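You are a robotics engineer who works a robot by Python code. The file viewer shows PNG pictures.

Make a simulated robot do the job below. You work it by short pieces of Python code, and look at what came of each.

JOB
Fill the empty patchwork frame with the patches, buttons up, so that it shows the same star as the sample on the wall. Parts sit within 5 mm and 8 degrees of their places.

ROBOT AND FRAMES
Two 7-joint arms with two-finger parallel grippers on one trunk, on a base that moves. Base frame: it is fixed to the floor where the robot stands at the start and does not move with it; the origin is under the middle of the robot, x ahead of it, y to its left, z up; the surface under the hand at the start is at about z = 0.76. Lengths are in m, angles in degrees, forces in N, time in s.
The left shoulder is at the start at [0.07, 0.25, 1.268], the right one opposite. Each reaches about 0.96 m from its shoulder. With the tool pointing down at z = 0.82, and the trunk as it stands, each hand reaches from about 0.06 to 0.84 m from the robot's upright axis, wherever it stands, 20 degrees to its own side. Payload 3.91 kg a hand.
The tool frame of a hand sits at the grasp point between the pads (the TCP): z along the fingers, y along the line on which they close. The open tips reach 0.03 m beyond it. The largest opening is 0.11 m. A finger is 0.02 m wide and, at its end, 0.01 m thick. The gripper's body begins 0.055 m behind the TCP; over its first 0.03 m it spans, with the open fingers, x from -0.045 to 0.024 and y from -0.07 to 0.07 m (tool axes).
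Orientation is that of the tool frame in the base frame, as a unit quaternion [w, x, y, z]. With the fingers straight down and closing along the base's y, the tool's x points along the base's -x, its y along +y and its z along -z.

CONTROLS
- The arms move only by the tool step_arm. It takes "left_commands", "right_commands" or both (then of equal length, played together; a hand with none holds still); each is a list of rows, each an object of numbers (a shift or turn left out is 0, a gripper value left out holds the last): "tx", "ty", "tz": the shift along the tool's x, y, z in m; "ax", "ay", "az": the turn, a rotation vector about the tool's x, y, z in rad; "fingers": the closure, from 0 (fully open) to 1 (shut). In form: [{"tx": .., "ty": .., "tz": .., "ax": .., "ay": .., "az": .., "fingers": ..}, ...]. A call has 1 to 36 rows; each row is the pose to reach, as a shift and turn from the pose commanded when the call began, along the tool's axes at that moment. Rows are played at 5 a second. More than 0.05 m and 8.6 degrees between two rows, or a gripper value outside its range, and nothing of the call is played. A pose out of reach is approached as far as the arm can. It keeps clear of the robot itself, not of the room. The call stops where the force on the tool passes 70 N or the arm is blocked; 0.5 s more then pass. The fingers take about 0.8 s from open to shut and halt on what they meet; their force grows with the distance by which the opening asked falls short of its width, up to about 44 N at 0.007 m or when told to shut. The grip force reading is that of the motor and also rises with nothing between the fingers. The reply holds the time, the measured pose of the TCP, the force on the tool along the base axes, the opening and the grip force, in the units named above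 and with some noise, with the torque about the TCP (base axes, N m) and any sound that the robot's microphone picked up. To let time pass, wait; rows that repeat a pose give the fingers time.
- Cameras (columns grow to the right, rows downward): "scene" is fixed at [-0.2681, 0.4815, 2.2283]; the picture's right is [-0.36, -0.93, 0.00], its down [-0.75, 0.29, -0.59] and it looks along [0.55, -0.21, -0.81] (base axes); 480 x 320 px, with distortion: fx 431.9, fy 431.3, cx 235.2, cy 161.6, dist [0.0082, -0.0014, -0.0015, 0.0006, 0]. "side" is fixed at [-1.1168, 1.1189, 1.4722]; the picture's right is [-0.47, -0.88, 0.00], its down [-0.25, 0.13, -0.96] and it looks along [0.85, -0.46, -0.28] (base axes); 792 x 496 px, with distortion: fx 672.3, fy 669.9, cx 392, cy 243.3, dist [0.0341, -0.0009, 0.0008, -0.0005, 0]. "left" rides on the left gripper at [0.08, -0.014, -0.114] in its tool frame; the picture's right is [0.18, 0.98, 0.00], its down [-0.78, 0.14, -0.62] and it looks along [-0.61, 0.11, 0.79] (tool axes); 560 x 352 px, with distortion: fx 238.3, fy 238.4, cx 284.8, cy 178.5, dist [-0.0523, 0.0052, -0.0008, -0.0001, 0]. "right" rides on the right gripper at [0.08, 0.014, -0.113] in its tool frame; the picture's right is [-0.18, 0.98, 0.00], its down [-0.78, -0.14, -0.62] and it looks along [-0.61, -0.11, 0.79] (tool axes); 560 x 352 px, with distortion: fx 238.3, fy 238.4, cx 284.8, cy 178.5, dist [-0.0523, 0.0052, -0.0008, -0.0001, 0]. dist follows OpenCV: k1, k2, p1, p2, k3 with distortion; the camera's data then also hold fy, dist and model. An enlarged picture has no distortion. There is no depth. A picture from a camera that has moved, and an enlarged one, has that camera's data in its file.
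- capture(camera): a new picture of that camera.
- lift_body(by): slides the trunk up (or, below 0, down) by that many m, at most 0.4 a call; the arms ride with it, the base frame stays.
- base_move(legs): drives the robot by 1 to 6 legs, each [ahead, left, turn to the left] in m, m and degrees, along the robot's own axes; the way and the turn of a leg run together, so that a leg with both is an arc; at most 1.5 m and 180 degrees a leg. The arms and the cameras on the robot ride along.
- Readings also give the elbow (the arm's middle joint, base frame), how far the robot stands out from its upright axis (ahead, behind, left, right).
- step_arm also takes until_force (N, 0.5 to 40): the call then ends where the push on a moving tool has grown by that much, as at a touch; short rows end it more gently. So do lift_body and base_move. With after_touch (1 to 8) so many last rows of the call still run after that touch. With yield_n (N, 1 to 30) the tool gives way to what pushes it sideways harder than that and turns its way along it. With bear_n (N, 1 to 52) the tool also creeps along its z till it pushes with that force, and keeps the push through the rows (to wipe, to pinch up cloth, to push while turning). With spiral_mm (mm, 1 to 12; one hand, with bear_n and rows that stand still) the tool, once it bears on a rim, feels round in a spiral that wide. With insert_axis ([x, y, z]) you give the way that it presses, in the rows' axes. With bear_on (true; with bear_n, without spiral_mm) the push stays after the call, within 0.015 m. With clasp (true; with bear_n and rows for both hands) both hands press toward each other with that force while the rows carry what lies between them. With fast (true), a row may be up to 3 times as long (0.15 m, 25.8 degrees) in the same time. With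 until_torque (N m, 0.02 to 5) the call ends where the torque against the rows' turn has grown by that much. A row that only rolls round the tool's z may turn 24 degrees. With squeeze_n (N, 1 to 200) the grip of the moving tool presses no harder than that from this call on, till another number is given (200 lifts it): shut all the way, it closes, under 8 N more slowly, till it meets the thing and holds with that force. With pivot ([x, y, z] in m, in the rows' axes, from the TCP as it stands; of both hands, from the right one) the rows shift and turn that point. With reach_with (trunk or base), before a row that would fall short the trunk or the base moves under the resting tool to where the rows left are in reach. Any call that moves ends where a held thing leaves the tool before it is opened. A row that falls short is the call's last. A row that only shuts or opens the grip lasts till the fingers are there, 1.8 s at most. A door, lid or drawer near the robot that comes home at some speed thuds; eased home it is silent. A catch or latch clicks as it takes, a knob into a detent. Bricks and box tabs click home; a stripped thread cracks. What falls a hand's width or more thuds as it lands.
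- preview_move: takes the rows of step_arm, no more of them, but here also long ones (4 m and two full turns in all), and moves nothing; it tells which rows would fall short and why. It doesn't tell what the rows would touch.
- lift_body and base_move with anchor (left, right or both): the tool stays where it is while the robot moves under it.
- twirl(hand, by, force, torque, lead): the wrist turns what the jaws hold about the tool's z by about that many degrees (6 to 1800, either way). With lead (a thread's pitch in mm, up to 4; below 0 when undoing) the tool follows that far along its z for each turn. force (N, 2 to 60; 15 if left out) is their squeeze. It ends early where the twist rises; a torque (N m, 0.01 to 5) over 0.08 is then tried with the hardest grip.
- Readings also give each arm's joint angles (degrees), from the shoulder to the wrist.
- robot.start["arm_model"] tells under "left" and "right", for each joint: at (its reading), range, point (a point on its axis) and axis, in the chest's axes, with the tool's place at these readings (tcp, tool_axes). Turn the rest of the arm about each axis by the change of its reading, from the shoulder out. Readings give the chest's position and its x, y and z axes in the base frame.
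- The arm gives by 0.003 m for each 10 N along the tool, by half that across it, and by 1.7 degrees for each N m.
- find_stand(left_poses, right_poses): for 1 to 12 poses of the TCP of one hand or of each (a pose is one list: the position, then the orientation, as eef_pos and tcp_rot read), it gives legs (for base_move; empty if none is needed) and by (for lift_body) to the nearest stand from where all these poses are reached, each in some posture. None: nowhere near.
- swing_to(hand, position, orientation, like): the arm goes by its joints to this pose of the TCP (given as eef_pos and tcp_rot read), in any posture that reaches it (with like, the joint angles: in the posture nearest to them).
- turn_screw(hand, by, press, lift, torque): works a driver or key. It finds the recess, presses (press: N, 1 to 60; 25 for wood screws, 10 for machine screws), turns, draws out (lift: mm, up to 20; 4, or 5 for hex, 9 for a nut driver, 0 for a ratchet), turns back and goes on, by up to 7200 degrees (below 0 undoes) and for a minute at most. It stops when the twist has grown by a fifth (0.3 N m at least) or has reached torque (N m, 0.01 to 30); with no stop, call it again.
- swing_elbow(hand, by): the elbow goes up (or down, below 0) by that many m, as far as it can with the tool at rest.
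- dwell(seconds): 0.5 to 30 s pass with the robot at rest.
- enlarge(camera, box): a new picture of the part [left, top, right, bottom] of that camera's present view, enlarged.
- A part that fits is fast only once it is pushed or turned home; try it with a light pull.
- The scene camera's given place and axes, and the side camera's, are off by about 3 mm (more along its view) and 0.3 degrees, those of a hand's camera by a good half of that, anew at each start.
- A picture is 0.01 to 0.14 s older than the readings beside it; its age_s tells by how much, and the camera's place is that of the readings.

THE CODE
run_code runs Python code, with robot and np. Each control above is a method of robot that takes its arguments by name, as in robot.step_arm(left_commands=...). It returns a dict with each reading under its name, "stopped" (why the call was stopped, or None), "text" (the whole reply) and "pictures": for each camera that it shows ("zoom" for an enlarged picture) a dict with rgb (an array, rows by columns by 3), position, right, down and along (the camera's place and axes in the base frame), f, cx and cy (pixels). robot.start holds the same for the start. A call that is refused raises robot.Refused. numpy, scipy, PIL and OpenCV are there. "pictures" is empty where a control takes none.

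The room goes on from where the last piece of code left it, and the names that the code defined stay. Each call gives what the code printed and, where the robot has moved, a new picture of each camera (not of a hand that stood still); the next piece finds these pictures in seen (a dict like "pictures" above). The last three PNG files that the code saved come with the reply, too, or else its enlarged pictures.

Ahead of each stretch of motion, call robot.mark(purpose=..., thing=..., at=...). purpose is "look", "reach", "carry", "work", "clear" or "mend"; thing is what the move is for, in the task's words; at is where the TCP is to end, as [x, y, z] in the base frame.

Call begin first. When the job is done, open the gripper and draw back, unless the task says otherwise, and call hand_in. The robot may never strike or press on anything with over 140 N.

Request:
begin()

```text
The code runs in /workdir/runs/start0.
time_s: 0.0
left_eef_pos: [0.4966, 0.2718, 1.0209]
left_tcp_rot: [-0.001, 0.001, 1.0, 0.0]
left_wrist_force: [-0.3, -0.4, -0.1]
left_wrist_torque: [0.02, 0.0, -0.03]
left_grip_width: 0.11
left_grasp_force: 0.1
left_joint angles: [41.4, 45.7, -37.4, 118.9, 66.2, -115.2, 52.5]
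left_elbow: [0.2728, 0.5281, 1.0626]
right_eef_pos: [0.4808, -0.1383, 0.9967]
right_tcp_rot: [-0.001, 0.0, 1.0, 0.0]
right_wrist_force: [-0.5, -1.5, 0.0]
right_wrist_torque: [0.01, 0.02, 0.0]
right_grip_width: 0.1101
right_grasp_force: 0.0
right_joint angles: [47.1, 31.6, -51.8, 118.4, 61.6, -115.3, 67.9]
right_elbow: [0.3319, -0.4474, 1.0381]
trunk travel left (down, up): [-0.703, 0.237]
robot x, y, heading: [-0.0005, -0.003, -0.1]
stands out: [0.554, 0.29, 0.614, 0.528]
chest position: [0.0035, 0.001, 1.2681]
chest axes: [[1.0, 0.0, -0.0035], [0.0, 1.0, -0.0005], [0.0035, 0.0005, 1.0]]
at 0 s; pictures: scene, right, left, side
```

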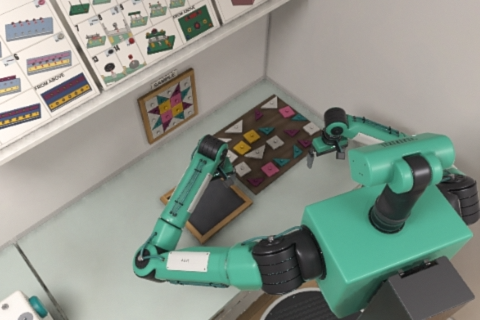

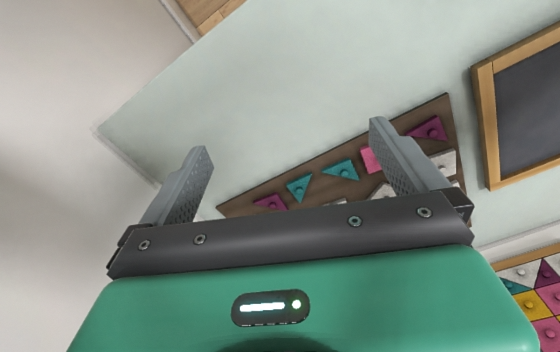

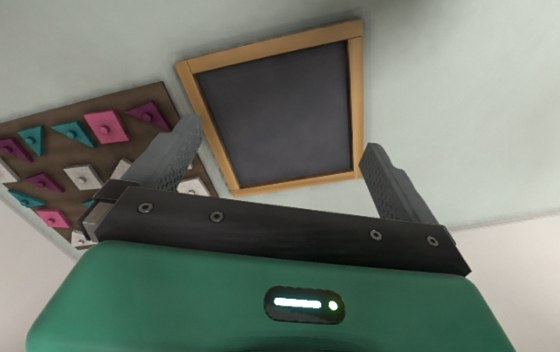

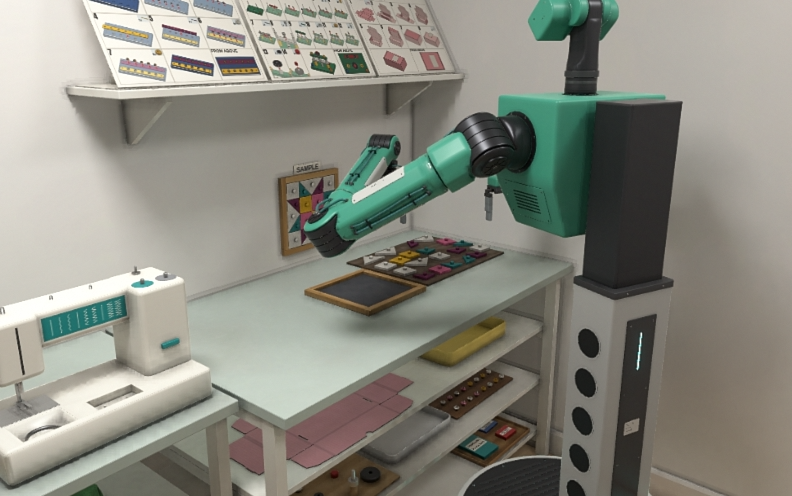

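```python
from PIL import Image
import cv2, json
print(robot.start.keys())
def save(p,name,scale=1):
    im=Image.fromarray(np.asarray(p['rgb']).astype(np.uint8))
    if scale!=1: im=im.resize((int(im.width*scale),int(im.height*scale)),Image.LANCZOS)
    im.save(name)
r=robot.enlarge(camera='scene',box=[130,60,210,150]); zs=r['pictures']['zoom']; print({k:v for k,v in zs.items() if k!='rgb'}, zs['rgb'].shape)
save(zs,'sample.png')
r=robot.enlarge(camera='scene',box=[205,85,335,200]); zt=r['pictures']['zoom']; print({k:v for k,v in zt.items() if k!='rgb'}, zt['rgb'].shape)
save(zt,'tray.png')
r=robot.enlarge(camera='side',box=[260,155,360,265]); zs2=r['pictures']['zoom']; save(zs2,'sample2.png')
print(r['text'])
```

```text
dict_keys(['stopped', 'text', 'time_s', 'left_eef_pos', 'left_tcp_rot', 'left_wrist_force', 'left_wrist_torque', 'left_grip_width', 'left_grasp_force', 'left_joint angles', 'left_elbow', 'right_eef_pos', 'right_tcp_rot', 'right_wrist_force', 'right_wrist_torque', 'right_grip_width', 'right_grasp_force', 'right_joint angles', 'right_elbow', 'trunk travel left (down, up)', 'robot x, y, heading', 'stands out', 'chest position', 'chest axes', 'pictures', 'arm_model'])
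{'position': array([-0.2681,  0.4815,  2.2283]), 'right': array([-0.3566, -0.9343,  0.    ]), 'down': array([-0.7539,  0.2877, -0.5907]), 'along': array([ 0.5519, -0.2106, -0.8069]), 'f': 1535.7, 'cx': 471.7, 'cy': 361.2, 'age_s': 0.116} (320, 480, 3)
{'position': array([-0.2681,  0.4815,  2.2283]), 'right': array([-0.3566, -0.9343,  0.    ]), 'down': array([-0.7539,  0.2877, -0.5907]), 'along': array([ 0.5519, -0.2106, -0.8069]), 'f': 1200.8, 'cx': 143.3, 'cy': 212.9, 'age_s': 0.116} (320, 480, 3)
4.51 times; it has an f, cx and cy of its own
at 0 s; pictures: sample.png, tray.png, sample2.png
```

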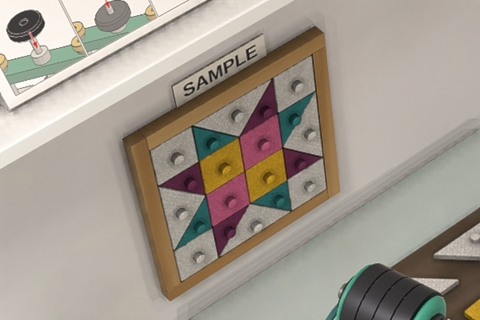

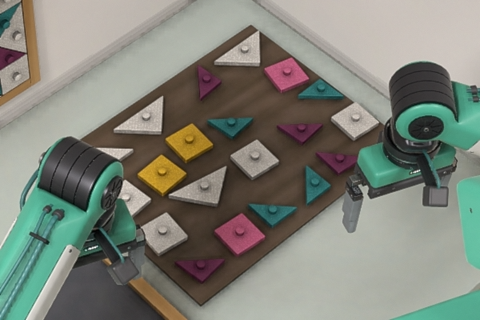

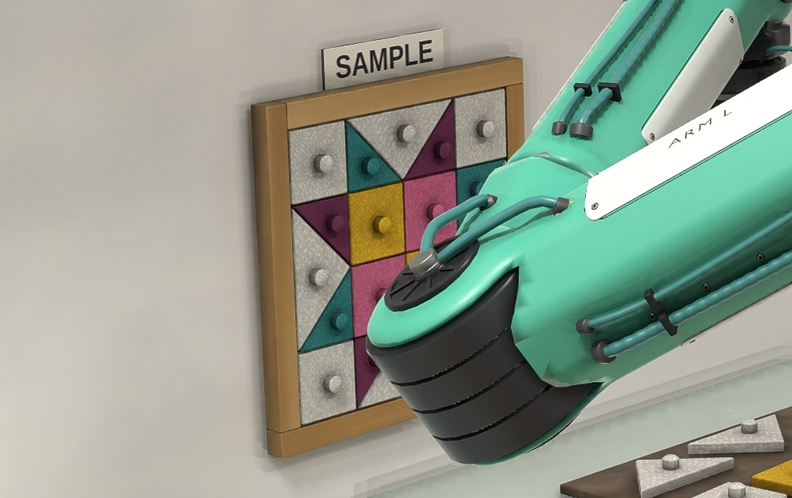

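```python
def zoom(cam,box,name=None,scale=1):
    p=robot.enlarge(camera=cam,box=box)['pictures']['zoom']
    if name: save(p,name,scale)
    return p
z1=zoom('scene',[210,120,300,200],'a.png',2)
z2=zoom('scene',[250,88,330,168],'b.png',2)
z3=zoom('side',[290,220,520,330],'c.png')
for z in (z1,z2,z3): print({k:v for k,v in z.items() if k!='rgb'}, z['rgb'].shape)
for k,p in robot.start['pictures'].items(): print(k,{kk:v for kk,v in p.items() if kk!='rgb'})
print(robot.start['arm_model'])
```

```text
{'position': array([-0.2681,  0.4815,  2.2283]), 'right': array([-0.3566, -0.9343,  0.    ]), 'down': array([-0.7539,  0.2877, -0.5907]), 'along': array([ 0.5519, -0.2106, -0.8069]), 'f': 1725.3, 'cx': 160.7, 'cy': 166.1, 'age_s': 0.116} (320, 480, 3)
{'position': array([-0.2681,  0.4815,  2.2283]), 'right': array([-0.3566, -0.9343,  0.    ]), 'down': array([-0.7539,  0.2877, -0.5907]), 'along': array([ 0.5519, -0.2106, -0.8069]), 'f': 1725.3, 'cx': 21.1, 'cy': 294.1, 'age_s': 0.116} (320, 480, 3)
{'position': array([-1.1168,  1.1189,  1.4722]), 'right': array([-0.474 , -0.8805,  0.    ]), 'down': array([-0.2457,  0.1323, -0.9603]), 'along': array([ 0.8455, -0.4552, -0.2791]), 'f': 2317.4, 'cx': 351.0, 'cy': 139.5, 'age_s': 0.123} (498, 792, 3)
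scene {'position': array([-0.2681,  0.4815,  2.2283]), 'right': array([-0.3566, -0.9343,  0.    ]), 'down': array([-0.7539,  0.2877, -0.5907]), 'along': array([ 0.5519, -0.2106, -0.8069]), 'f': 431.9, 'cx': 235.2, 'cy': 161.6, 'fy': 431.3, 'dist': array([ 0.0082, -0.0014, -0.0015,  0.0006,  0.    ]), 'model': 'radial', 'age_s': 0.116}
right {'position': array([ 0.4032, -0.1242,  1.1104]), 'right': array([1.776e-01, 9.841e-01, 4.000e-04]), 'down': array([ 0.7763, -0.1403,  0.6147]), 'along': array([ 0.6049, -0.1088, -0.7888]), 'f': 238.3, 'cx': 284.8, 'cy': 178.5, 'fy': 238.4, 'dist': array([-0.0523,  0.0052, -0.0008, -0.0001,  0.    ]), 'model': 'radial', 'age_s': 0.024}
left {'position': array([0.4171, 0.2551, 1.135 ]), 'right': array([-0.1777,  0.9841, -0.    ]), 'down': array([0.7761, 0.1402, 0.6148]), 'along': array([ 0.6051,  0.1092, -0.7886]), 'f': 238.3, 'cx': 284.8, 'cy': 178.5, 'fy': 238.4, 'dist': array([-0.0523,  0.0052, -0.0008, -0.0001,  0.    ]), 'model': 'radial', 'age_s': 0.025}
side {'position': array([-1.1168,  1.1189,  1.4722]), 'right': array([-0.474 , -0.8805,  0.    ]), 'down': array([-0.2457,  0.1323, -0.9603]), 'along': array([ 0.8455, -0.4552, -0.2791]), 'f': 672.3, 'cx': 392.0, 'cy': 243.3, 'fy': 669.9, 'dist': array([ 0.0341, -0.0009,  0.0008, -0.0005,  0.    ]), 'model': 'radial', 'age_s': 0.123}
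{'left': {'at': [41.4, 45.7, -37.44, 118.86, 66.23, -115.21, 52.47], 'range': [[-66.0, 170.0], [-23.0, 147.0], [-147.0, 147.0], [2.0, 144.0], [-164.0, 164.0], [-115.0, 115.0], [-172.0, 172.0]], 'point': [[0.0656, 0.1738, 0.0006], [0.0656, 0.2494, 0.0007], [0.1212, 0.3353, -0.062], [0.2687, 0.5273, -0.2041], [0.3504, 0.4508, -0.1605], [0.4886, 0.2703, -0.0527], [0.4889, 0.2703, -0.1077]], 'axis': [[0.0, -1.0, -0.0005], [0.7478, -0.0003, 0.6639], [-0.4637, -0.7159, 0.522], [-0.0773, -0.5542, -0.8288], [-0.5491, 0.7175, -0.4286], [-0.7927, -0.6096, -0.0047], [-0.0055, -0.0006, 1.0]], 'slides': [False, False, False, False, False, False, False], 'tcp': [0.4896, 0.2704, -0.2427], 'tool_axes': [[-1.0, -0.0004, -0.0055], [-0.0004, 1.0, 0.0006], [0.0055, 0.0006, -1.0]]}, 'right': {'at': [47.07, 31.56, -51.76, 118.41, 61.58, -115.32, 67.92], 'range': [[-66.0, 170.0], [-23.0, 147.0], [-147.0, 147.0], [2.0, 144.0], [-164.0, 164.0], [-115.0, 115.0], [-172.0, 172.0]], 'point': [[0.0656, -0.175, 0.0005], [0.0656, -0.2506, 0.0004], [0.1407, -0.3133, -0.069], [0.3304, -0.4464, -0.2274], [0.3882, -0.3501, -0.185], [0.473, -0.1394, -0.0768], [0.4733, -0.1394, -0.1318]], 'axis': [[0.0, -1.0, -0.0005], [-0.6786, 0.0003, -0.7345], [0.6259, -0.5231, -0.5785], [0.295, -0.5278, 0.7965], [0.3372, 0.8375, 0.4301], [0.9267, -0.3758, 0.0053], [0.0059, 0.0004, -1.0]], 'slides': [False, False, False, False, False, False, False], 'tcp': [0.4741, -0.1393, -0.2668], 'tool_axes': [[-1.0, 0.0, -0.0059], [0.0, 1.0, 0.0004], [0.0059, 0.0004, -1.0]]}}
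at 0 s; pictures: a.png, b.png, c.png
```

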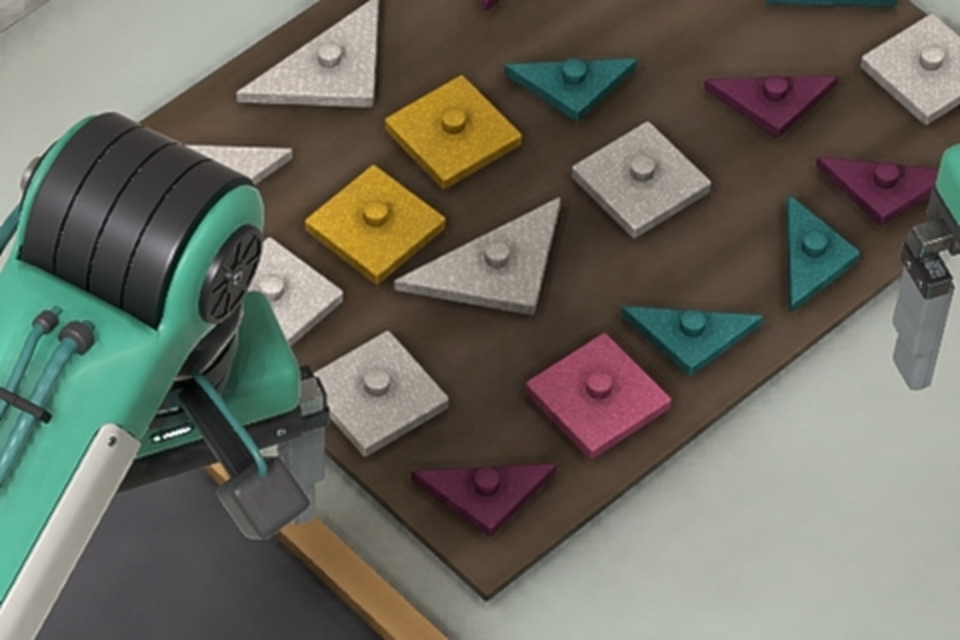

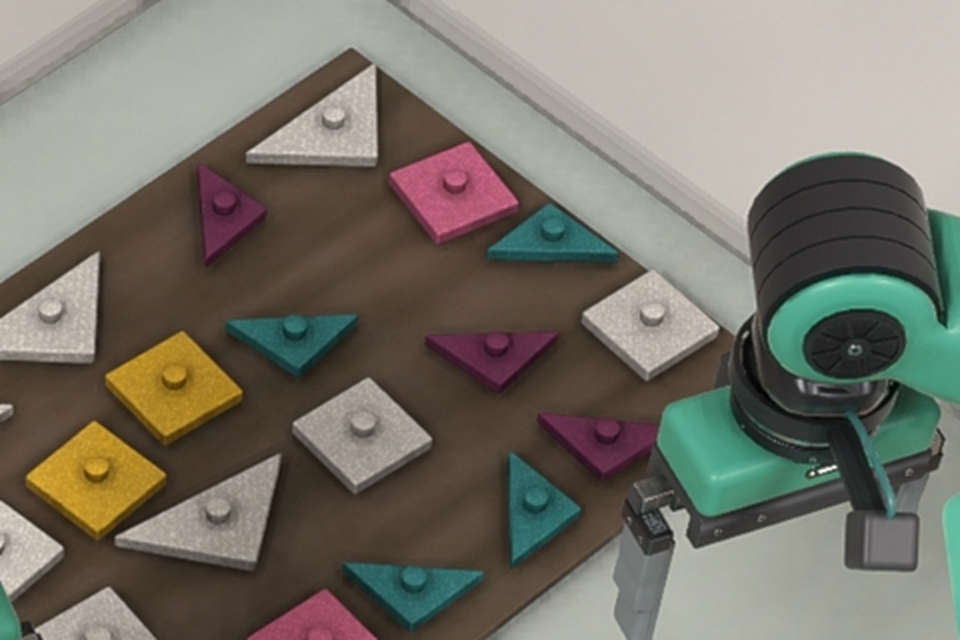

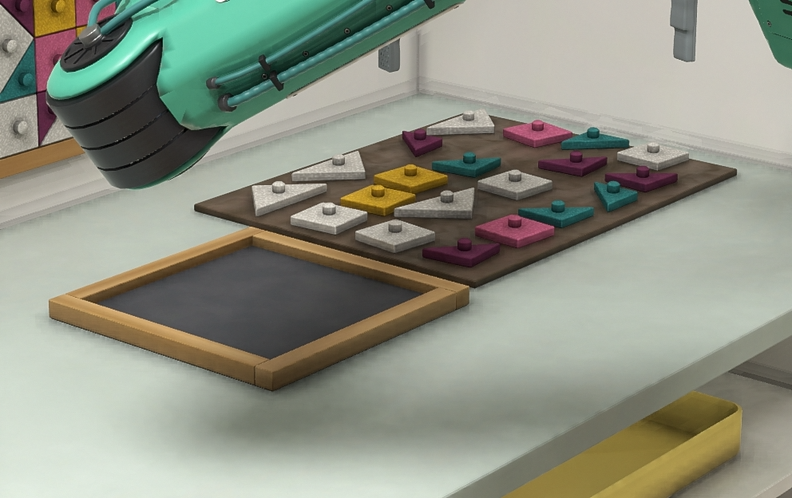

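```python
from scipy.spatial.transform import Rotation as Rot
from scipy.optimize import least_squares
def camR(p):
    R=np.stack([p['right'],p['down'],p['along']]).astype(float)
    u,s,vt=np.linalg.svd(R); return u@vt
def proj(p,X):
    X=np.asarray(X,float); sh=X.shape[:-1]
    c=(X.reshape(-1,3)-p['position'])@camR(p).T
    x=c[:,0]/c[:,2]; y=c[:,1]/c[:,2]
    if 'dist' in p:
        k1,k2,p1,p2,k3=p['dist']; r2=x*x+y*y; g=1+k1*r2+k2*r2*r2+k3*r2**3
        x,y=x*g+2*p1*x*y+p2*(r2+2*x*x), y*g+p1*(r2+2*y*y)+2*p2*x*y
    return np.stack([p['f']*x+p['cx'],p.get('fy',p['f'])*y+p['cy']],-1).reshape(*sh,2)
def ray(p,uv):
    uv=np.asarray(uv,float).reshape(-1,2)
    K=np.array([[p['f'],0,p['cx']],[0,p.get('fy',p['f']),p['cy']],[0,0,1]])
    if 'dist' in p:
        n=cv2.undistortPointsIter(uv[:,None],K,np.array(p['dist']),None,None,(3,50,1e-9))[:,0]
    else: n=(uv-[p['cx'],p['cy']])/p['f']
    d=np.c_[n,np.ones(len(n))]@camR(p)
    return d/np.linalg.norm(d,axis=1,keepdims=True)
def back(p,uv,z):
    d=ray(p,uv); t=(z-p['position'][2])/d[:,2]
    return p['position']+d*t[:,None]
def tri(ps,uvs):
    A=np.zeros((3,3));b=np.zeros(3)
    for p,uv in zip(ps,uvs):
        d=ray(p,uv)[0]; M=np.eye(3)-np.outer(d,d); A+=M;b+=M@p['position']
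    X=np.linalg.solve(A,b)
    return X,[np.round(proj(p,X)-uv,1) for p,uv in zip(ps,uvs)]
def ortho(p,x0,x1,y0,y1,z,res=0.0005):
    # picture: up = +x, left = +y
    xs=np.arange(x1,x0,-res); ys=np.arange(y1,y0,-res)
    X=np.stack(np.broadcast_arrays(xs[:,None],ys[None,:],z),-1)
    uv=proj(p,X).astype(np.float32)
    return cv2.remap(np.asarray(p['rgb']).astype(np.uint8),uv[...,0],uv[...,1],cv2.INTER_CUBIC)
S=robot.start['pictures']
# frame outer top corners
print('frame corners (side / left cam)')
for a,b in [((48,301),(361,177)),((273,370),(363,19)),((469,288),(176,62)),((252,227),(232,195))]:
    print(tri([z3,S['left']],[a,b]))
print('buttons')
for a,b in [((463,243),(487/2,481/2)),((514,219),(599/2,382/2)),((514,174),(643/2,166/2)),((378,189),(376/2,211/2)),((345,0),(0,0))][:4]:
    print(tri([z3,z1],[a,b]))
print(tri([z3,z1],[(472,285),(486/2,597/2)]))
o=ortho(S['scene'],0.35,0.95,-0.45,0.45,0.772,0.001)
Image.fromarray(o).save('a.png')
o=ortho(S['left'],0.35,0.95,-0.1,0.5,0.775,0.001)
Image.fromarray(o).save('b.png')
```

```text
frame corners (side / left cam)
(array([0.66791169, 0.45227942, 0.77497087]), [array([3.9, 3.4]), array([1.3, 2. ])])
(array([0.42178851, 0.35794764, 0.78238903]), [array([3.3, 0.8]), array([1.4, 1.7])])
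(array([0.51439074, 0.12161804, 0.78261053]), [array([ 2. , -0.4]), array([1.3, 0.7])])
(array([0.75428692, 0.21178147, 0.78012932]), [array([5.6, 2.3]), array([1.9, 2.1])])
buttons
(array([0.60606492, 0.06644194, 0.78663206]), [array([7.9, 0.8]), array([-7. , -1.6])])
(array([ 0.64096889, -0.01033472,  0.78791363]), [array([7.3, 0.6]), array([-6.7, -1.5])])
(array([ 0.76351932, -0.08856634,  0.78785458]), [array([7.9, 0.7]), array([-7.3, -1.5])])
(array([0.7864089 , 0.05573231, 0.78689959]), [array([7.4, 1. ]), array([-6.8, -1.5])])
(array([0.55490257, 0.08733903, 0.76554094]), [array([8.1, 0.8]), array([-7.1, -1.6])])
at 0 s; pictures: a.png, b.png
```

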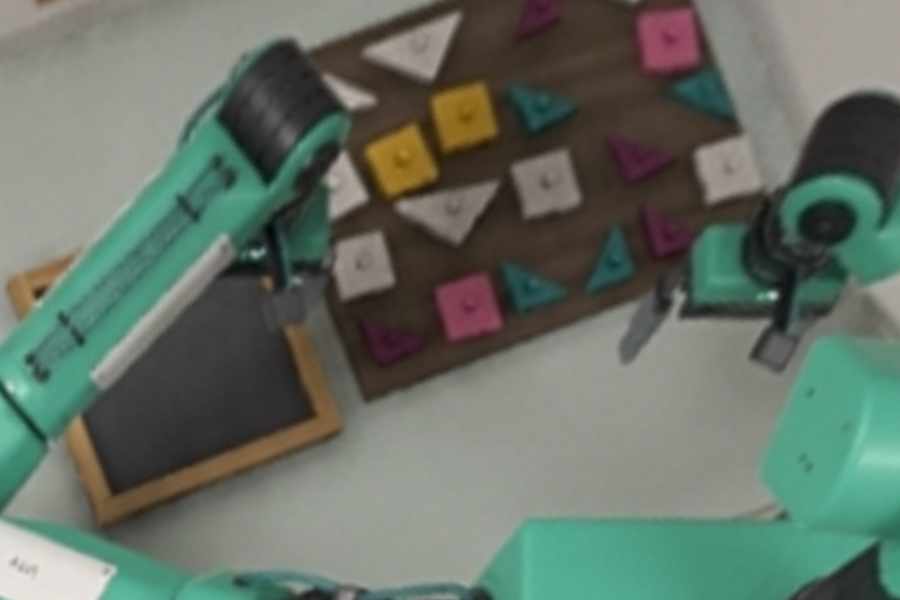

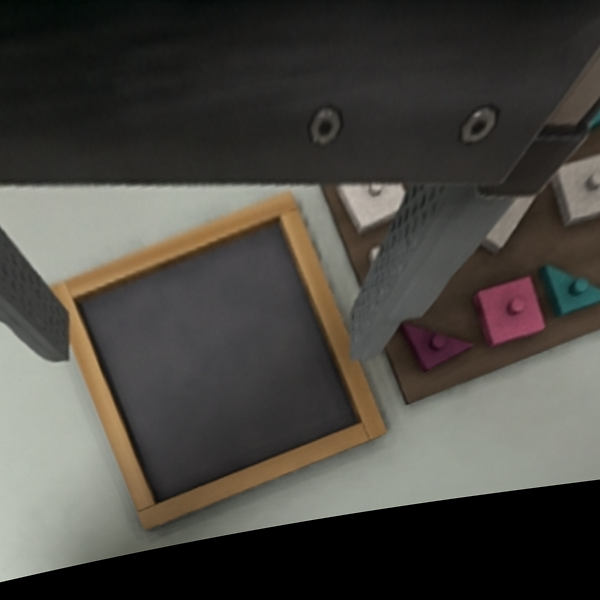

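```python
np.set_printoptions(precision=4,suppress=True,linewidth=150)
sd=S['side']; sc=S['scene']
print('table front-left, front-right, back-right, back-left',back(sd,[(283,420),(572,264),(413,231),(190,300)],0.76))
print('scene: back right corner, wall/table left, right wall',back(sc,[(266,78),(15,241),(320,116),(212,318),(243,290)],0.76))
print('shelf front corners',)
zz=zoom('side',[400,0,792,496],'a.png')
zl=zoom('left',[165,10,375,205],'b.png'); print({k:v for k,v in zl.items() if k!='rgb'},zl['rgb'].shape)
zr=zoom('right',[200,70,560,250],'c.png')
```

```text
table front-left, front-right, back-right, back-left [[ 0.0326  0.7459  0.76  ]
 [ 0.5247 -0.465   0.76  ]
 [ 1.1585 -0.2026  0.76  ]
 [ 0.7958  0.7618  0.76  ]]
scene: back right corner, wall/table left, right wall [[ 1.1575 -0.2242  0.76  ]
 [ 0.6852  0.992   0.76  ]
 [ 0.8392 -0.3551  0.76  ]
 [ 0.1597  0.4011  0.76  ]
 [ 0.2113  0.2698  0.76  ]]
shelf front corners
{'position': array([0.4171, 0.2551, 1.135 ]), 'right': array([-0.1777,  0.9841, -0.    ]), 'down': array([0.7761, 0.1402, 0.6148]), 'along': array([ 0.6051,  0.1092, -0.7886]), 'f': 413.2, 'cx': 307.0, 'cy': 303.2, 'age_s': 0.025} (350, 560, 3)
at 0 s; pictures: a.png, b.png, c.png
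```

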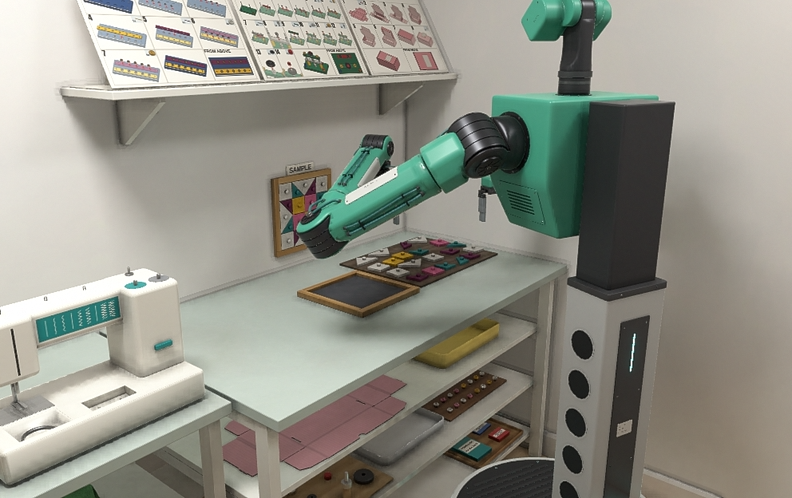

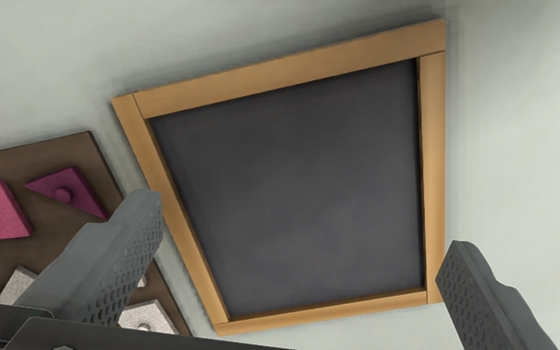

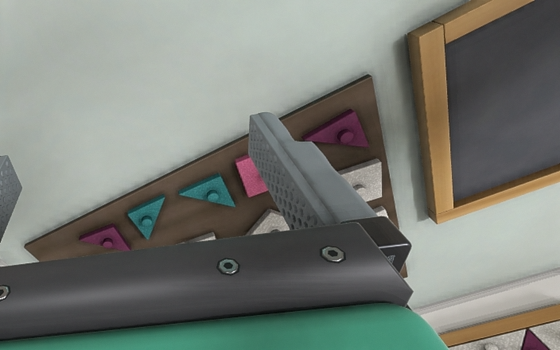

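```python
zl1=zoom('left',[100,70,200,133],'a.png',2)
zr1=zoom('right',[390,70,500,160],'b.png',2)
zw=zoom('scene',[270,75,350,135],'c.png',2)
```

```text
at 0 s; pictures: a.png, b.png, c.png
```

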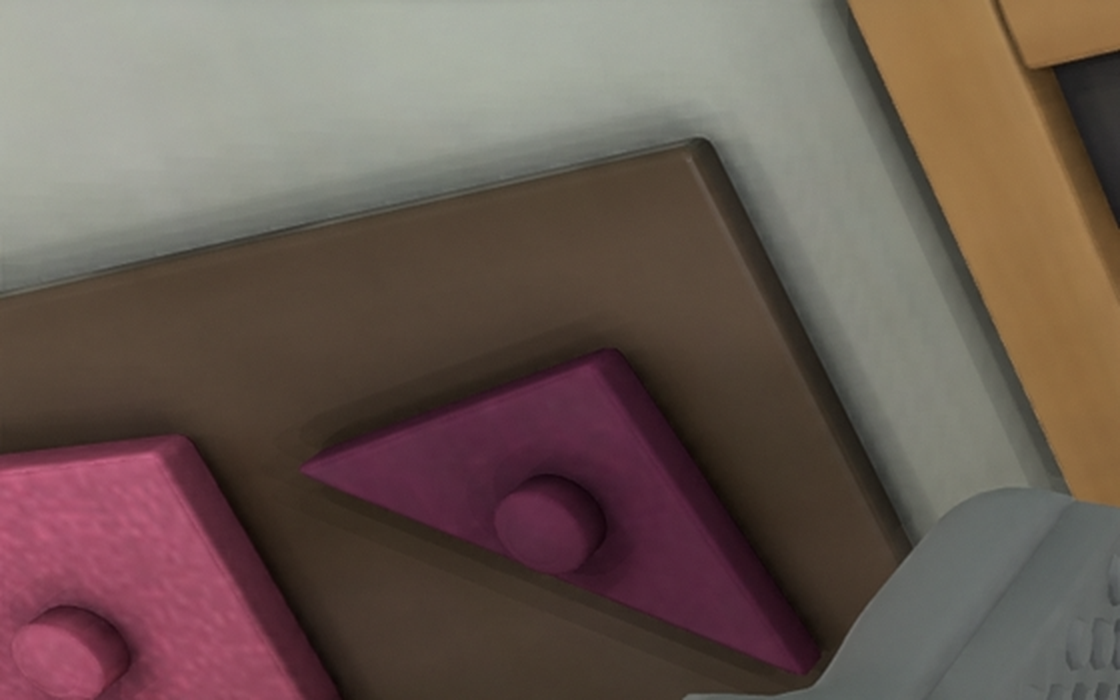

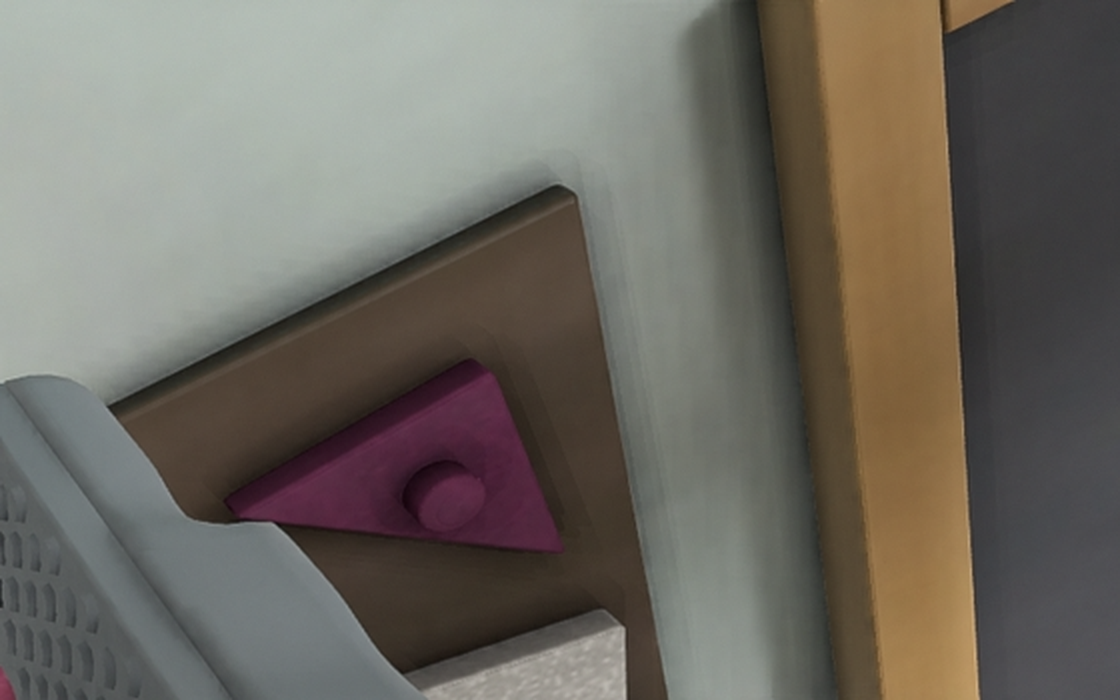

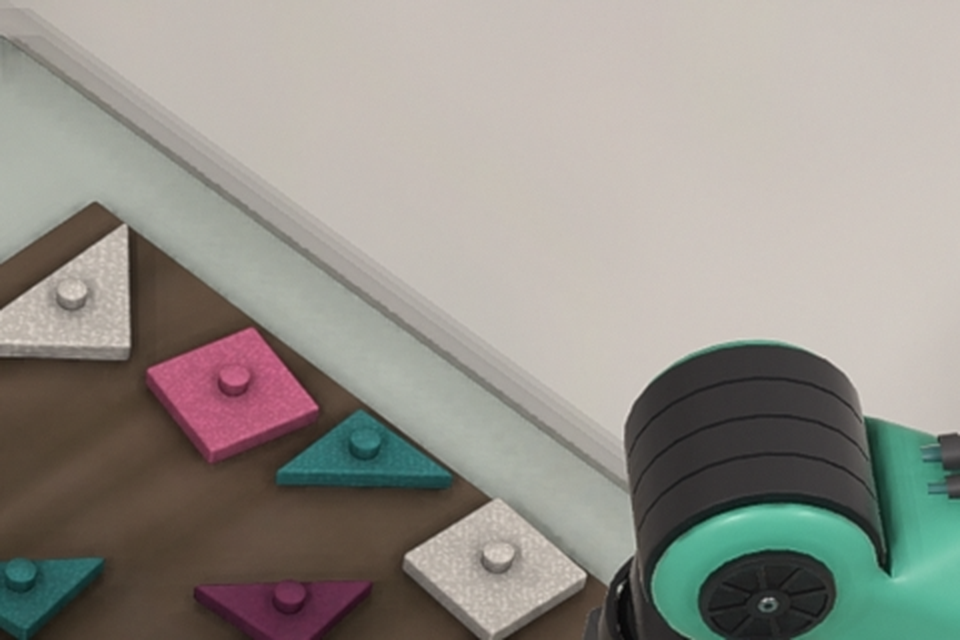

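```python
def T2(a,b): 
    X,e=tri([zl1,zr1],[np.array(a)/2-0.25,np.array(b)/2-0.25]); return X,e
print('btn top',T2((537,528),(452,503)))
print('tri right-angle top',T2((596,366),(494,375)))
print('tri right-angle bottom',T2((616,349),(474,358)))
print('tri acute top',T2((803,677),(563,552)))
print('tri acute top2',T2((300,468),(238,518)))
print('tray corner top',T2((690,146),(577,198)))
print('tray corner bot',T2((705,137),(560,184)))
print('frame inner top',T2((1028,68),(950,33)))
th=np.radians(22.1); U=np.array([np.cos(th),np.sin(th)]); V=np.array([-np.sin(th),np.cos(th)])
def uv(X): X=np.asarray(X); return np.stack([X[...,:2]@U,X[...,:2]@V],-1)
print('table right edge',uv(back(zw,np.array([(0,37),(620,485)])/2,0.76)))
print('tray right edge',uv(back(zw,np.array([(96,202),(600,580)])/2,0.765)))
print('btn',uv(back(zw,np.array([(72,291),(234,377),(365,440),(498,553)])/2,0.783)))
print(back(z1,[(487/2,481/2)],0.783))
# wall/floor line in side view
print('floor line',uv(back(sd,[(655,470),(740,494),(500,423)],0.0)))
print('floor line',uv(back(sd,[(655,470),(740,494)],0.08)))
```

```text
btn top (array([0.6033, 0.0687, 0.7895]), [array([-0.7,  4.6]), array([ 0. , -3.4])])
tri right-angle top (array([0.5809, 0.0766, 0.7803]), [array([-0.6,  5.1]), array([ 0.1, -3.8])])
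tri right-angle bottom (array([0.5808, 0.0763, 0.773 ]), [array([-0.5,  3.9]), array([ 0.1, -2.9])])
tri acute top (array([0.6263, 0.1002, 0.7798]), [array([-0.5,  2.7]), array([-0., -2.])])
tri acute top2 (array([0.6047, 0.0308, 0.7803]), [array([-0.7,  4.8]), array([-0. , -3.4])])
tray corner top (array([0.5507, 0.09  , 0.7709]), [array([-0.6,  7.2]), array([ 0.5, -5.4])])
tray corner bot (array([0.5505, 0.0898, 0.7651]), [array([-0.4,  4.9]), array([ 0.3, -3.7])])
frame inner top (array([0.528 , 0.1409, 0.7812]), [array([-0.6,  5.8]), array([ 0.8, -4.6])])
table right edge [[ 0.9889 -0.6369]
 [ 0.6164 -0.6342]]
tray right edge [[ 0.8817 -0.5888]
 [ 0.5855 -0.5835]]
btn [[ 0.8397 -0.5284]
 [ 0.7575 -0.5426]
 [ 0.6953 -0.5565]
 [ 0.6157 -0.55  ]]
[[0.604  0.0595 0.783 ]]
floor line [[ 0.0078 -0.7848]
 [-0.2585 -0.8356]
 [ 0.5989 -0.6991]]
floor line [[-0.026  -0.663 ]
 [-0.2778 -0.711 ]]
at 0 s; pictures: none, as the robot has not moved
```

```python
turn=67.0; t=np.radians(turn)
d=-0.06*V-0.002*U
R2=lambda a: np.array([[np.cos(a),-np.sin(a)],[np.sin(a),np.cos(a)]])
vb=R2(-t/2)@d/(np.sin(t/2)/(t/2))
endp=R2(t)@np.array(robot.start['right_eef_pos'][:2])+d
print(vb,endp)
robot.mark(purpose='reach',thing='patches on the tray and the frame',at=[float(endp[0]),float(endp[1]),0.997])
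r=robot.base_move(legs=[[float(vb[0]),float(vb[1]),turn]])
print(r['text']); last=r
```

```text
[-0.0146 -0.0619] [0.3359 0.3322]
time_s: 3.4
left_eef_pos: [-0.036, 0.5062, 1.0192]
left_tcp_rot: [-0.001, -0.554, 0.833, -0.002]
left_wrist_force: [0.6, 0.0, 0.6]
left_wrist_torque: [0.0, -0.02, -0.01]
left_grip_width: 0.11
left_grasp_force: 0.0
left_joint angles: [41.4, 45.7, -37.4, 118.8, 66.3, -115.2, 52.5]
left_elbow: [-0.3593, 0.4022, 1.0641]
right_eef_pos: [0.3363, 0.3334, 0.9984]
right_tcp_rot: [0.0, -0.553, 0.833, -0.001]
right_wrist_force: [-0.5, 0.4, 0.4]
right_wrist_torque: [-0.01, 0.03, 0.0]
right_grip_width: 0.1101
right_grasp_force: 0.0
right_joint angles: [47.1, 31.5, -51.8, 118.4, 61.6, -115.4, 67.9]
right_elbow: [0.5607, 0.0795, 1.0409]
trunk travel left (down, up): [-0.703, 0.237]
robot x, y, heading: [0.0229, -0.0566, 67.3]
stands out: [0.554, 0.29, 0.614, 0.528]
chest position: [0.0219, -0.0524, 1.2678]
chest axes: [[0.3871, 0.922, -0.0038], [-0.922, 0.3871, -0.0004], [0.0011, 0.0037, 1.0]]
at 3 s; pictures: scene, right, left, side
```

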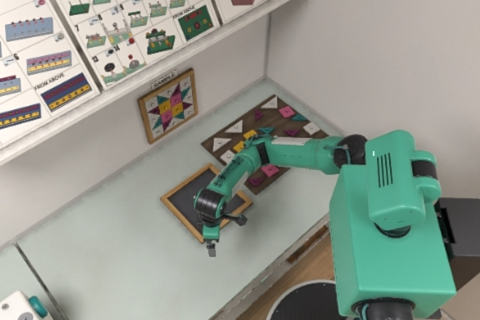

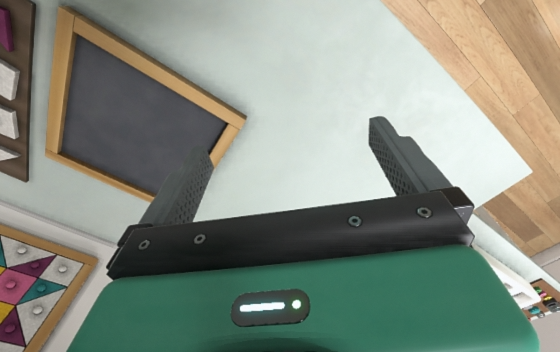

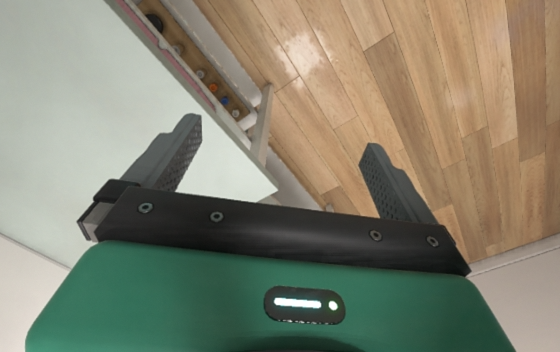

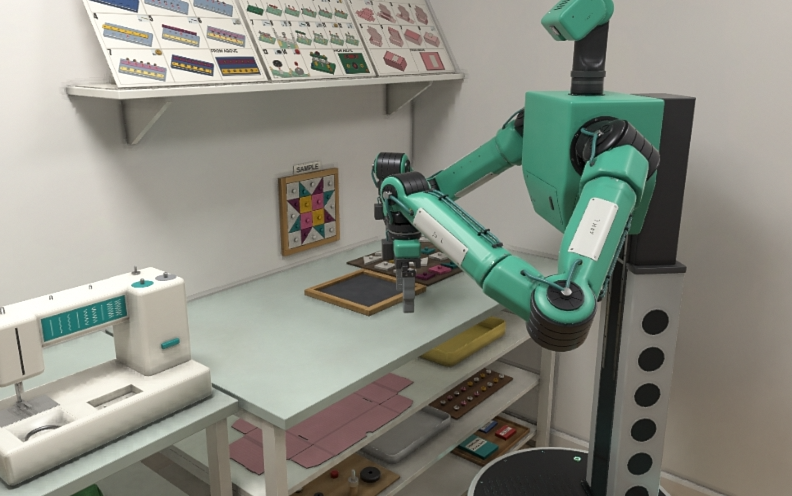

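```python
zs3=zoom('side',[265,170,355,255],'a.png')
zf2=zoom('right',[30,0,260,205],'b.png',2)
zs4=zoom('right',[0,215,130,352],'c.png',2)
print({k:v for k,v in zs3.items() if k!='rgb'})
```

```text
{'position': array([-1.1168,  1.1189,  1.4722]), 'right': array([-0.474 , -0.8805,  0.    ]), 'down': array([-0.2457,  0.1323, -0.9603]), 'along': array([ 0.8455, -0.4552, -0.2791]), 'f': 3925.7, 'cx': 874.1, 'cy': 429.5, 'age_s': 0.117}
at 3 s; pictures: a.png, b.png, c.png
```

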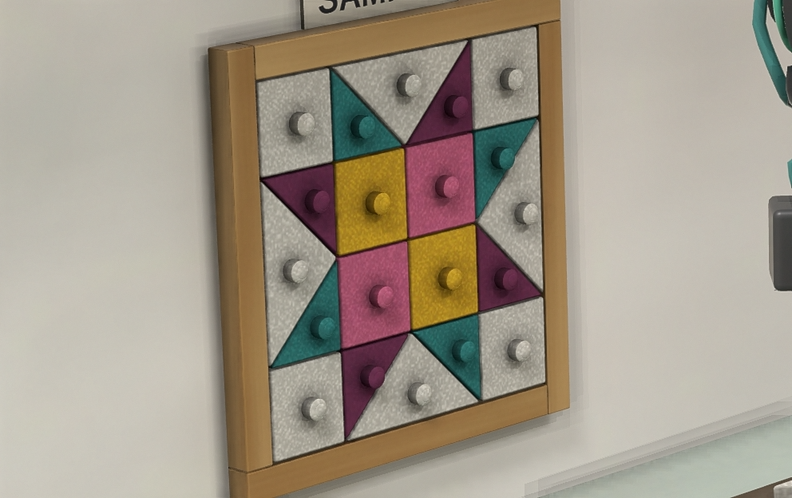

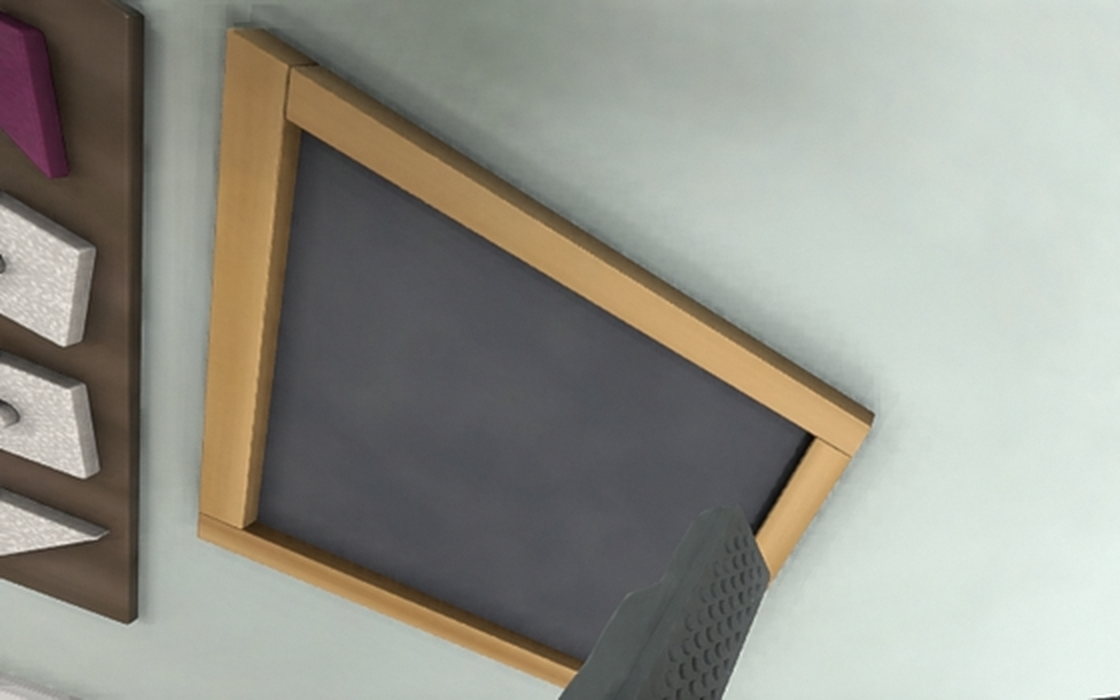

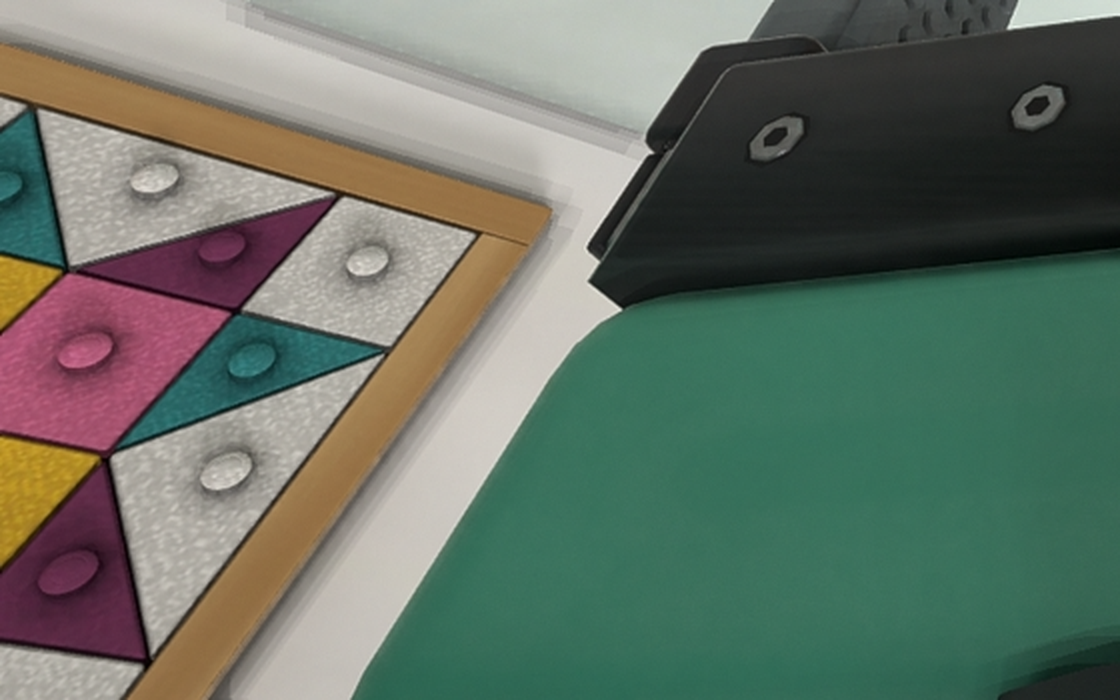

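```python
L=[]
for i in range(8):
    r=robot.capture(camera='right'); p=r['pictures']['right']
    if i==0: print(r.keys()); print(r['text'])
    print(r.get('time_s'),r.get('right_eef_pos'),r.get('right_tcp_rot'),np.round(p['position'],5),np.round(p['along'],5))
print(seen['right']['position'],seen['right']['along'])
print(repr(last['right_eef_pos']),repr(last['right_tcp_rot']), repr(p['position'].tolist()), p['right'].tolist())
```

```text
dict_keys(['stopped', 'text', 'taken', 'pictures'])
taken
None None None [0.2914 0.2662 1.1108] [ 0.335   0.5147 -0.7892]
None None None [0.2914 0.2662 1.1108] [ 0.335   0.5147 -0.7892]
None None None [0.2914 0.2662 1.1108] [ 0.335   0.5147 -0.7892]
None None None [0.2914 0.2662 1.1108] [ 0.335   0.5147 -0.7892]
None None None [0.2914 0.2662 1.1108] [ 0.335   0.5147 -0.7892]
None None None [0.2914 0.2662 1.1108] [ 0.335   0.5147 -0.7892]
None None None [0.2914 0.2662 1.1108] [ 0.335   0.5147 -0.7892]
None None None [0.2914 0.2662 1.1108] [ 0.335   0.5147 -0.7892]
[0.2914 0.2662 1.1108] [ 0.335   0.5147 -0.7892]
[0.3363, 0.3334, 0.9984] [0.0, -0.553, 0.833, -0.001] [0.2914, 0.2662, 1.1108] [-0.8389, 0.5443, -0.0011]
at 3 s; pictures: none, as the robot has not moved
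```

```python
def bk(p,pts,z,sc=2): return back(p,np.array(pts,float)/sc-(0.25 if sc==2 else 0),z)[:,:2]
ZT=0.776
raw={ # name:(kind,colour,picture,verts; right-angle vertex last)
'WA':('B','white',z1,[(238,95),(378,-3),(375,98)]),
'Y1':('S','yellow',z1,[(386,124),(461,75),(521,137),(446,180)]),
'Y2':('S','yellow',z1,[(306,220),(375,166),(444,222),(376,275)]),
'T1':('T','teal',z1,[(505,66),(637,58),(577,112)]),
'Sc':('S','white',z1,[(572,172),(647,121),(711,182),(635,230)]),
'P1':('T','purple',z1,[(705,81),(838,76),(777,129)]),
'P2':('T','purple',z1,[(818,157),(952,169),(881,215)]),
'T2':('T','teal',z1,[(791,197),(792,303),(859,253)]),
'T3':('T','teal',z1,[(622,307),(762,317),(691,367)]),
'K1':('S','pink',z1,[(527,389),(605,334),(670,398),(593,450)]),
'P3':('T','purple',z1,[(412,469),(556,464),(488,527)]),
'WB':('B','white',z1,[(395,284),(560,198),(532,306)]),
'Sa':('S','white',z1,[(387,331),(448,395),(367,449),(306,385)]),
'Sb':('S','white',z1,[(270,238),(343,294),(275,350),(202,292)]),
'WD':('B','white',z2,[(247,154),(375,64),(377,158)]),
'P4':('T','purple',z2,[(200,164),(206,259),(266,211)]),
'K2':('S','pink',z2,[(389,181),(470,141),(519,200),(439,236)]),
'T4':('T','teal',z2,[(488,253),(618,255),(551,202)]),
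'Sd':('S','white',z2,[(582,317),(652,270),(719,326),(648,373)])}
pieces={}
for n,(k,col,p,vs) in raw.items():
    P=bk(p,vs,ZT)+[0,0.006]; c=P.mean(0)
    if k=='S':
        e=np.roll(P,-1,0)-P; yaw=np.angle(np.exp(4j*np.arctan2(e[:,1],e[:,0])).sum())/4
    else:
        h=P[1]-P[0]; nrm=np.array([-h[1],h[0]]); nrm*=np.sign(nrm@(P[2]-c)); yaw=np.arctan2(nrm[1],nrm[0])
    pieces[n]=dict(kind=k,col=col,xy=c,yaw=np.degrees(yaw))
    print(n,k,col,c,uv(c),round(np.degrees(yaw)-22.1,1),np.round(np.linalg.norm(np.roll(P,-1,0)-P,axis=1)*1000,1))
zc=zoom('scene',[190,125,270,178],'a.png',2)
R0=np.diag([-1.,1,-1])
def Rpsi(psi): return Rot.from_euler('z',psi,degrees=True).as_matrix()@R0
def q2R(q): return Rot.from_quat([q[1],q[2],q[3],q[0]]).as_matrix()
def psi_of(R): return np.degrees(np.arctan2(-R[1,0],-R[0,0]))
def rows_from(p0,Rc,poses,fingers=None):
    rows=[]
    for i,(p,R) in enumerate(poses):
        t=Rc.T@(np.asarray(p)-p0); a=Rot.from_matrix(Rc.T@R).as_rotvec()
        row=dict(tx=float(t[0]),ty=float(t[1]),tz=float(t[2]),ax=float(a[0]),ay=float(a[1]),az=float(a[2]))
        if fingers is not None:
            f=fingers[i] if np.ndim(fingers) else fingers
            if f is not None: row['fingers']=float(f)
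        rows.append(row)
    return rows
p0=np.array(last['right_eef_pos']); Rc=q2R(last['right_tcp_rot'])
tour=[([0.53,0.22,0.93],40),([*pieces['Sa']['xy'],0.83],22),([*pieces['WD']['xy'],0.807],-20),([*pieces['Sd']['xy'],0.807],-20),([0.64,0.39,0.807],22)]
r=robot.preview_move(right_commands=rows_from(p0,Rc,[(p,Rpsi(a)) for p,a in tour])); print(r)
```

```text
WA B white [0.8963 0.0379] [ 0.8448 -0.3021] -180.2 [105.7  74.   75.3]
Y1 S yellow [ 0.8284 -0.0078] [ 0.7646 -0.3188] -5.3 [54.5 54.4 51.2 50.5]
Y2 S yellow [0.7845 0.0553] [ 0.7477 -0.2439] 1.4 [52.5 53.  51.  52.3]
T1 T teal [ 0.8381 -0.0828] [ 0.7453 -0.3921] 141.6 [73.5 52.3 50.6]
Sc S white [ 0.7617 -0.0899] [ 0.6719 -0.3699] -4.7 [55.5 53.4 53.8 50.9]
P1 T purple [ 0.7878 -0.1809] [ 0.6619 -0.464 ] 139.8 [73.7 52.7 50.4]
P2 T purple [ 0.7124 -0.2108] [ 0.5808 -0.4633] 130.4 [72.2 52.1 50.1]
T2 T teal [ 0.6825 -0.1549] [ 0.5741 -0.4003] -137.2 [71.2 50.5 50.3]
T3 T teal [ 0.6579 -0.0724] [ 0.5823 -0.3146] 131.9 [73.2 50.7 51.4]
K1 S pink [ 0.6387 -0.0112] [ 0.5876 -0.2507] -4.0 [54.7 51.5 52.3 49.9]
P3 T purple [0.6058 0.0656] [ 0.586  -0.1671] 139.4 [73.2 52.1 51.3]
WB B white [0.7355 0.0058] [ 0.6837 -0.2714] -190.1 [106.4  74.4  73.1]
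Sa S white [0.6811 0.0948] [ 0.6667 -0.1684] -4.7 [51.2 53.8 50.7 54.5]
Sb S white [0.7585 0.1235] [ 0.7493 -0.1709] 2.8 [53.7 50.8 54.  50.5]
WD B white [ 0.9759 -0.1672] [ 0.8413 -0.5221] -180.1 [106.   75.3  74.6]
P4 T purple [ 0.9365 -0.0823] [ 0.8368 -0.4286] -131.9 [72.6 50.4 51.4]
K2 S pink [ 0.9052 -0.2113] [ 0.7592 -0.5363] -12.4 [57.7 52.1 54.7 49.3]
T4 T teal [ 0.8526 -0.2477] [ 0.6968 -0.5503] -44.2 [72.9 52.7 54.7]
Sd S white [ 0.7767 -0.2708] [ 0.6177 -0.5431] -4.3 [54.7 52.5 54.4 51.7]
{'stopped': None, 'text': 'every row is in reach', 'every row is in reach': '', 'pictures': {}}
at 3 s; pictures: scene, side, a.png
```

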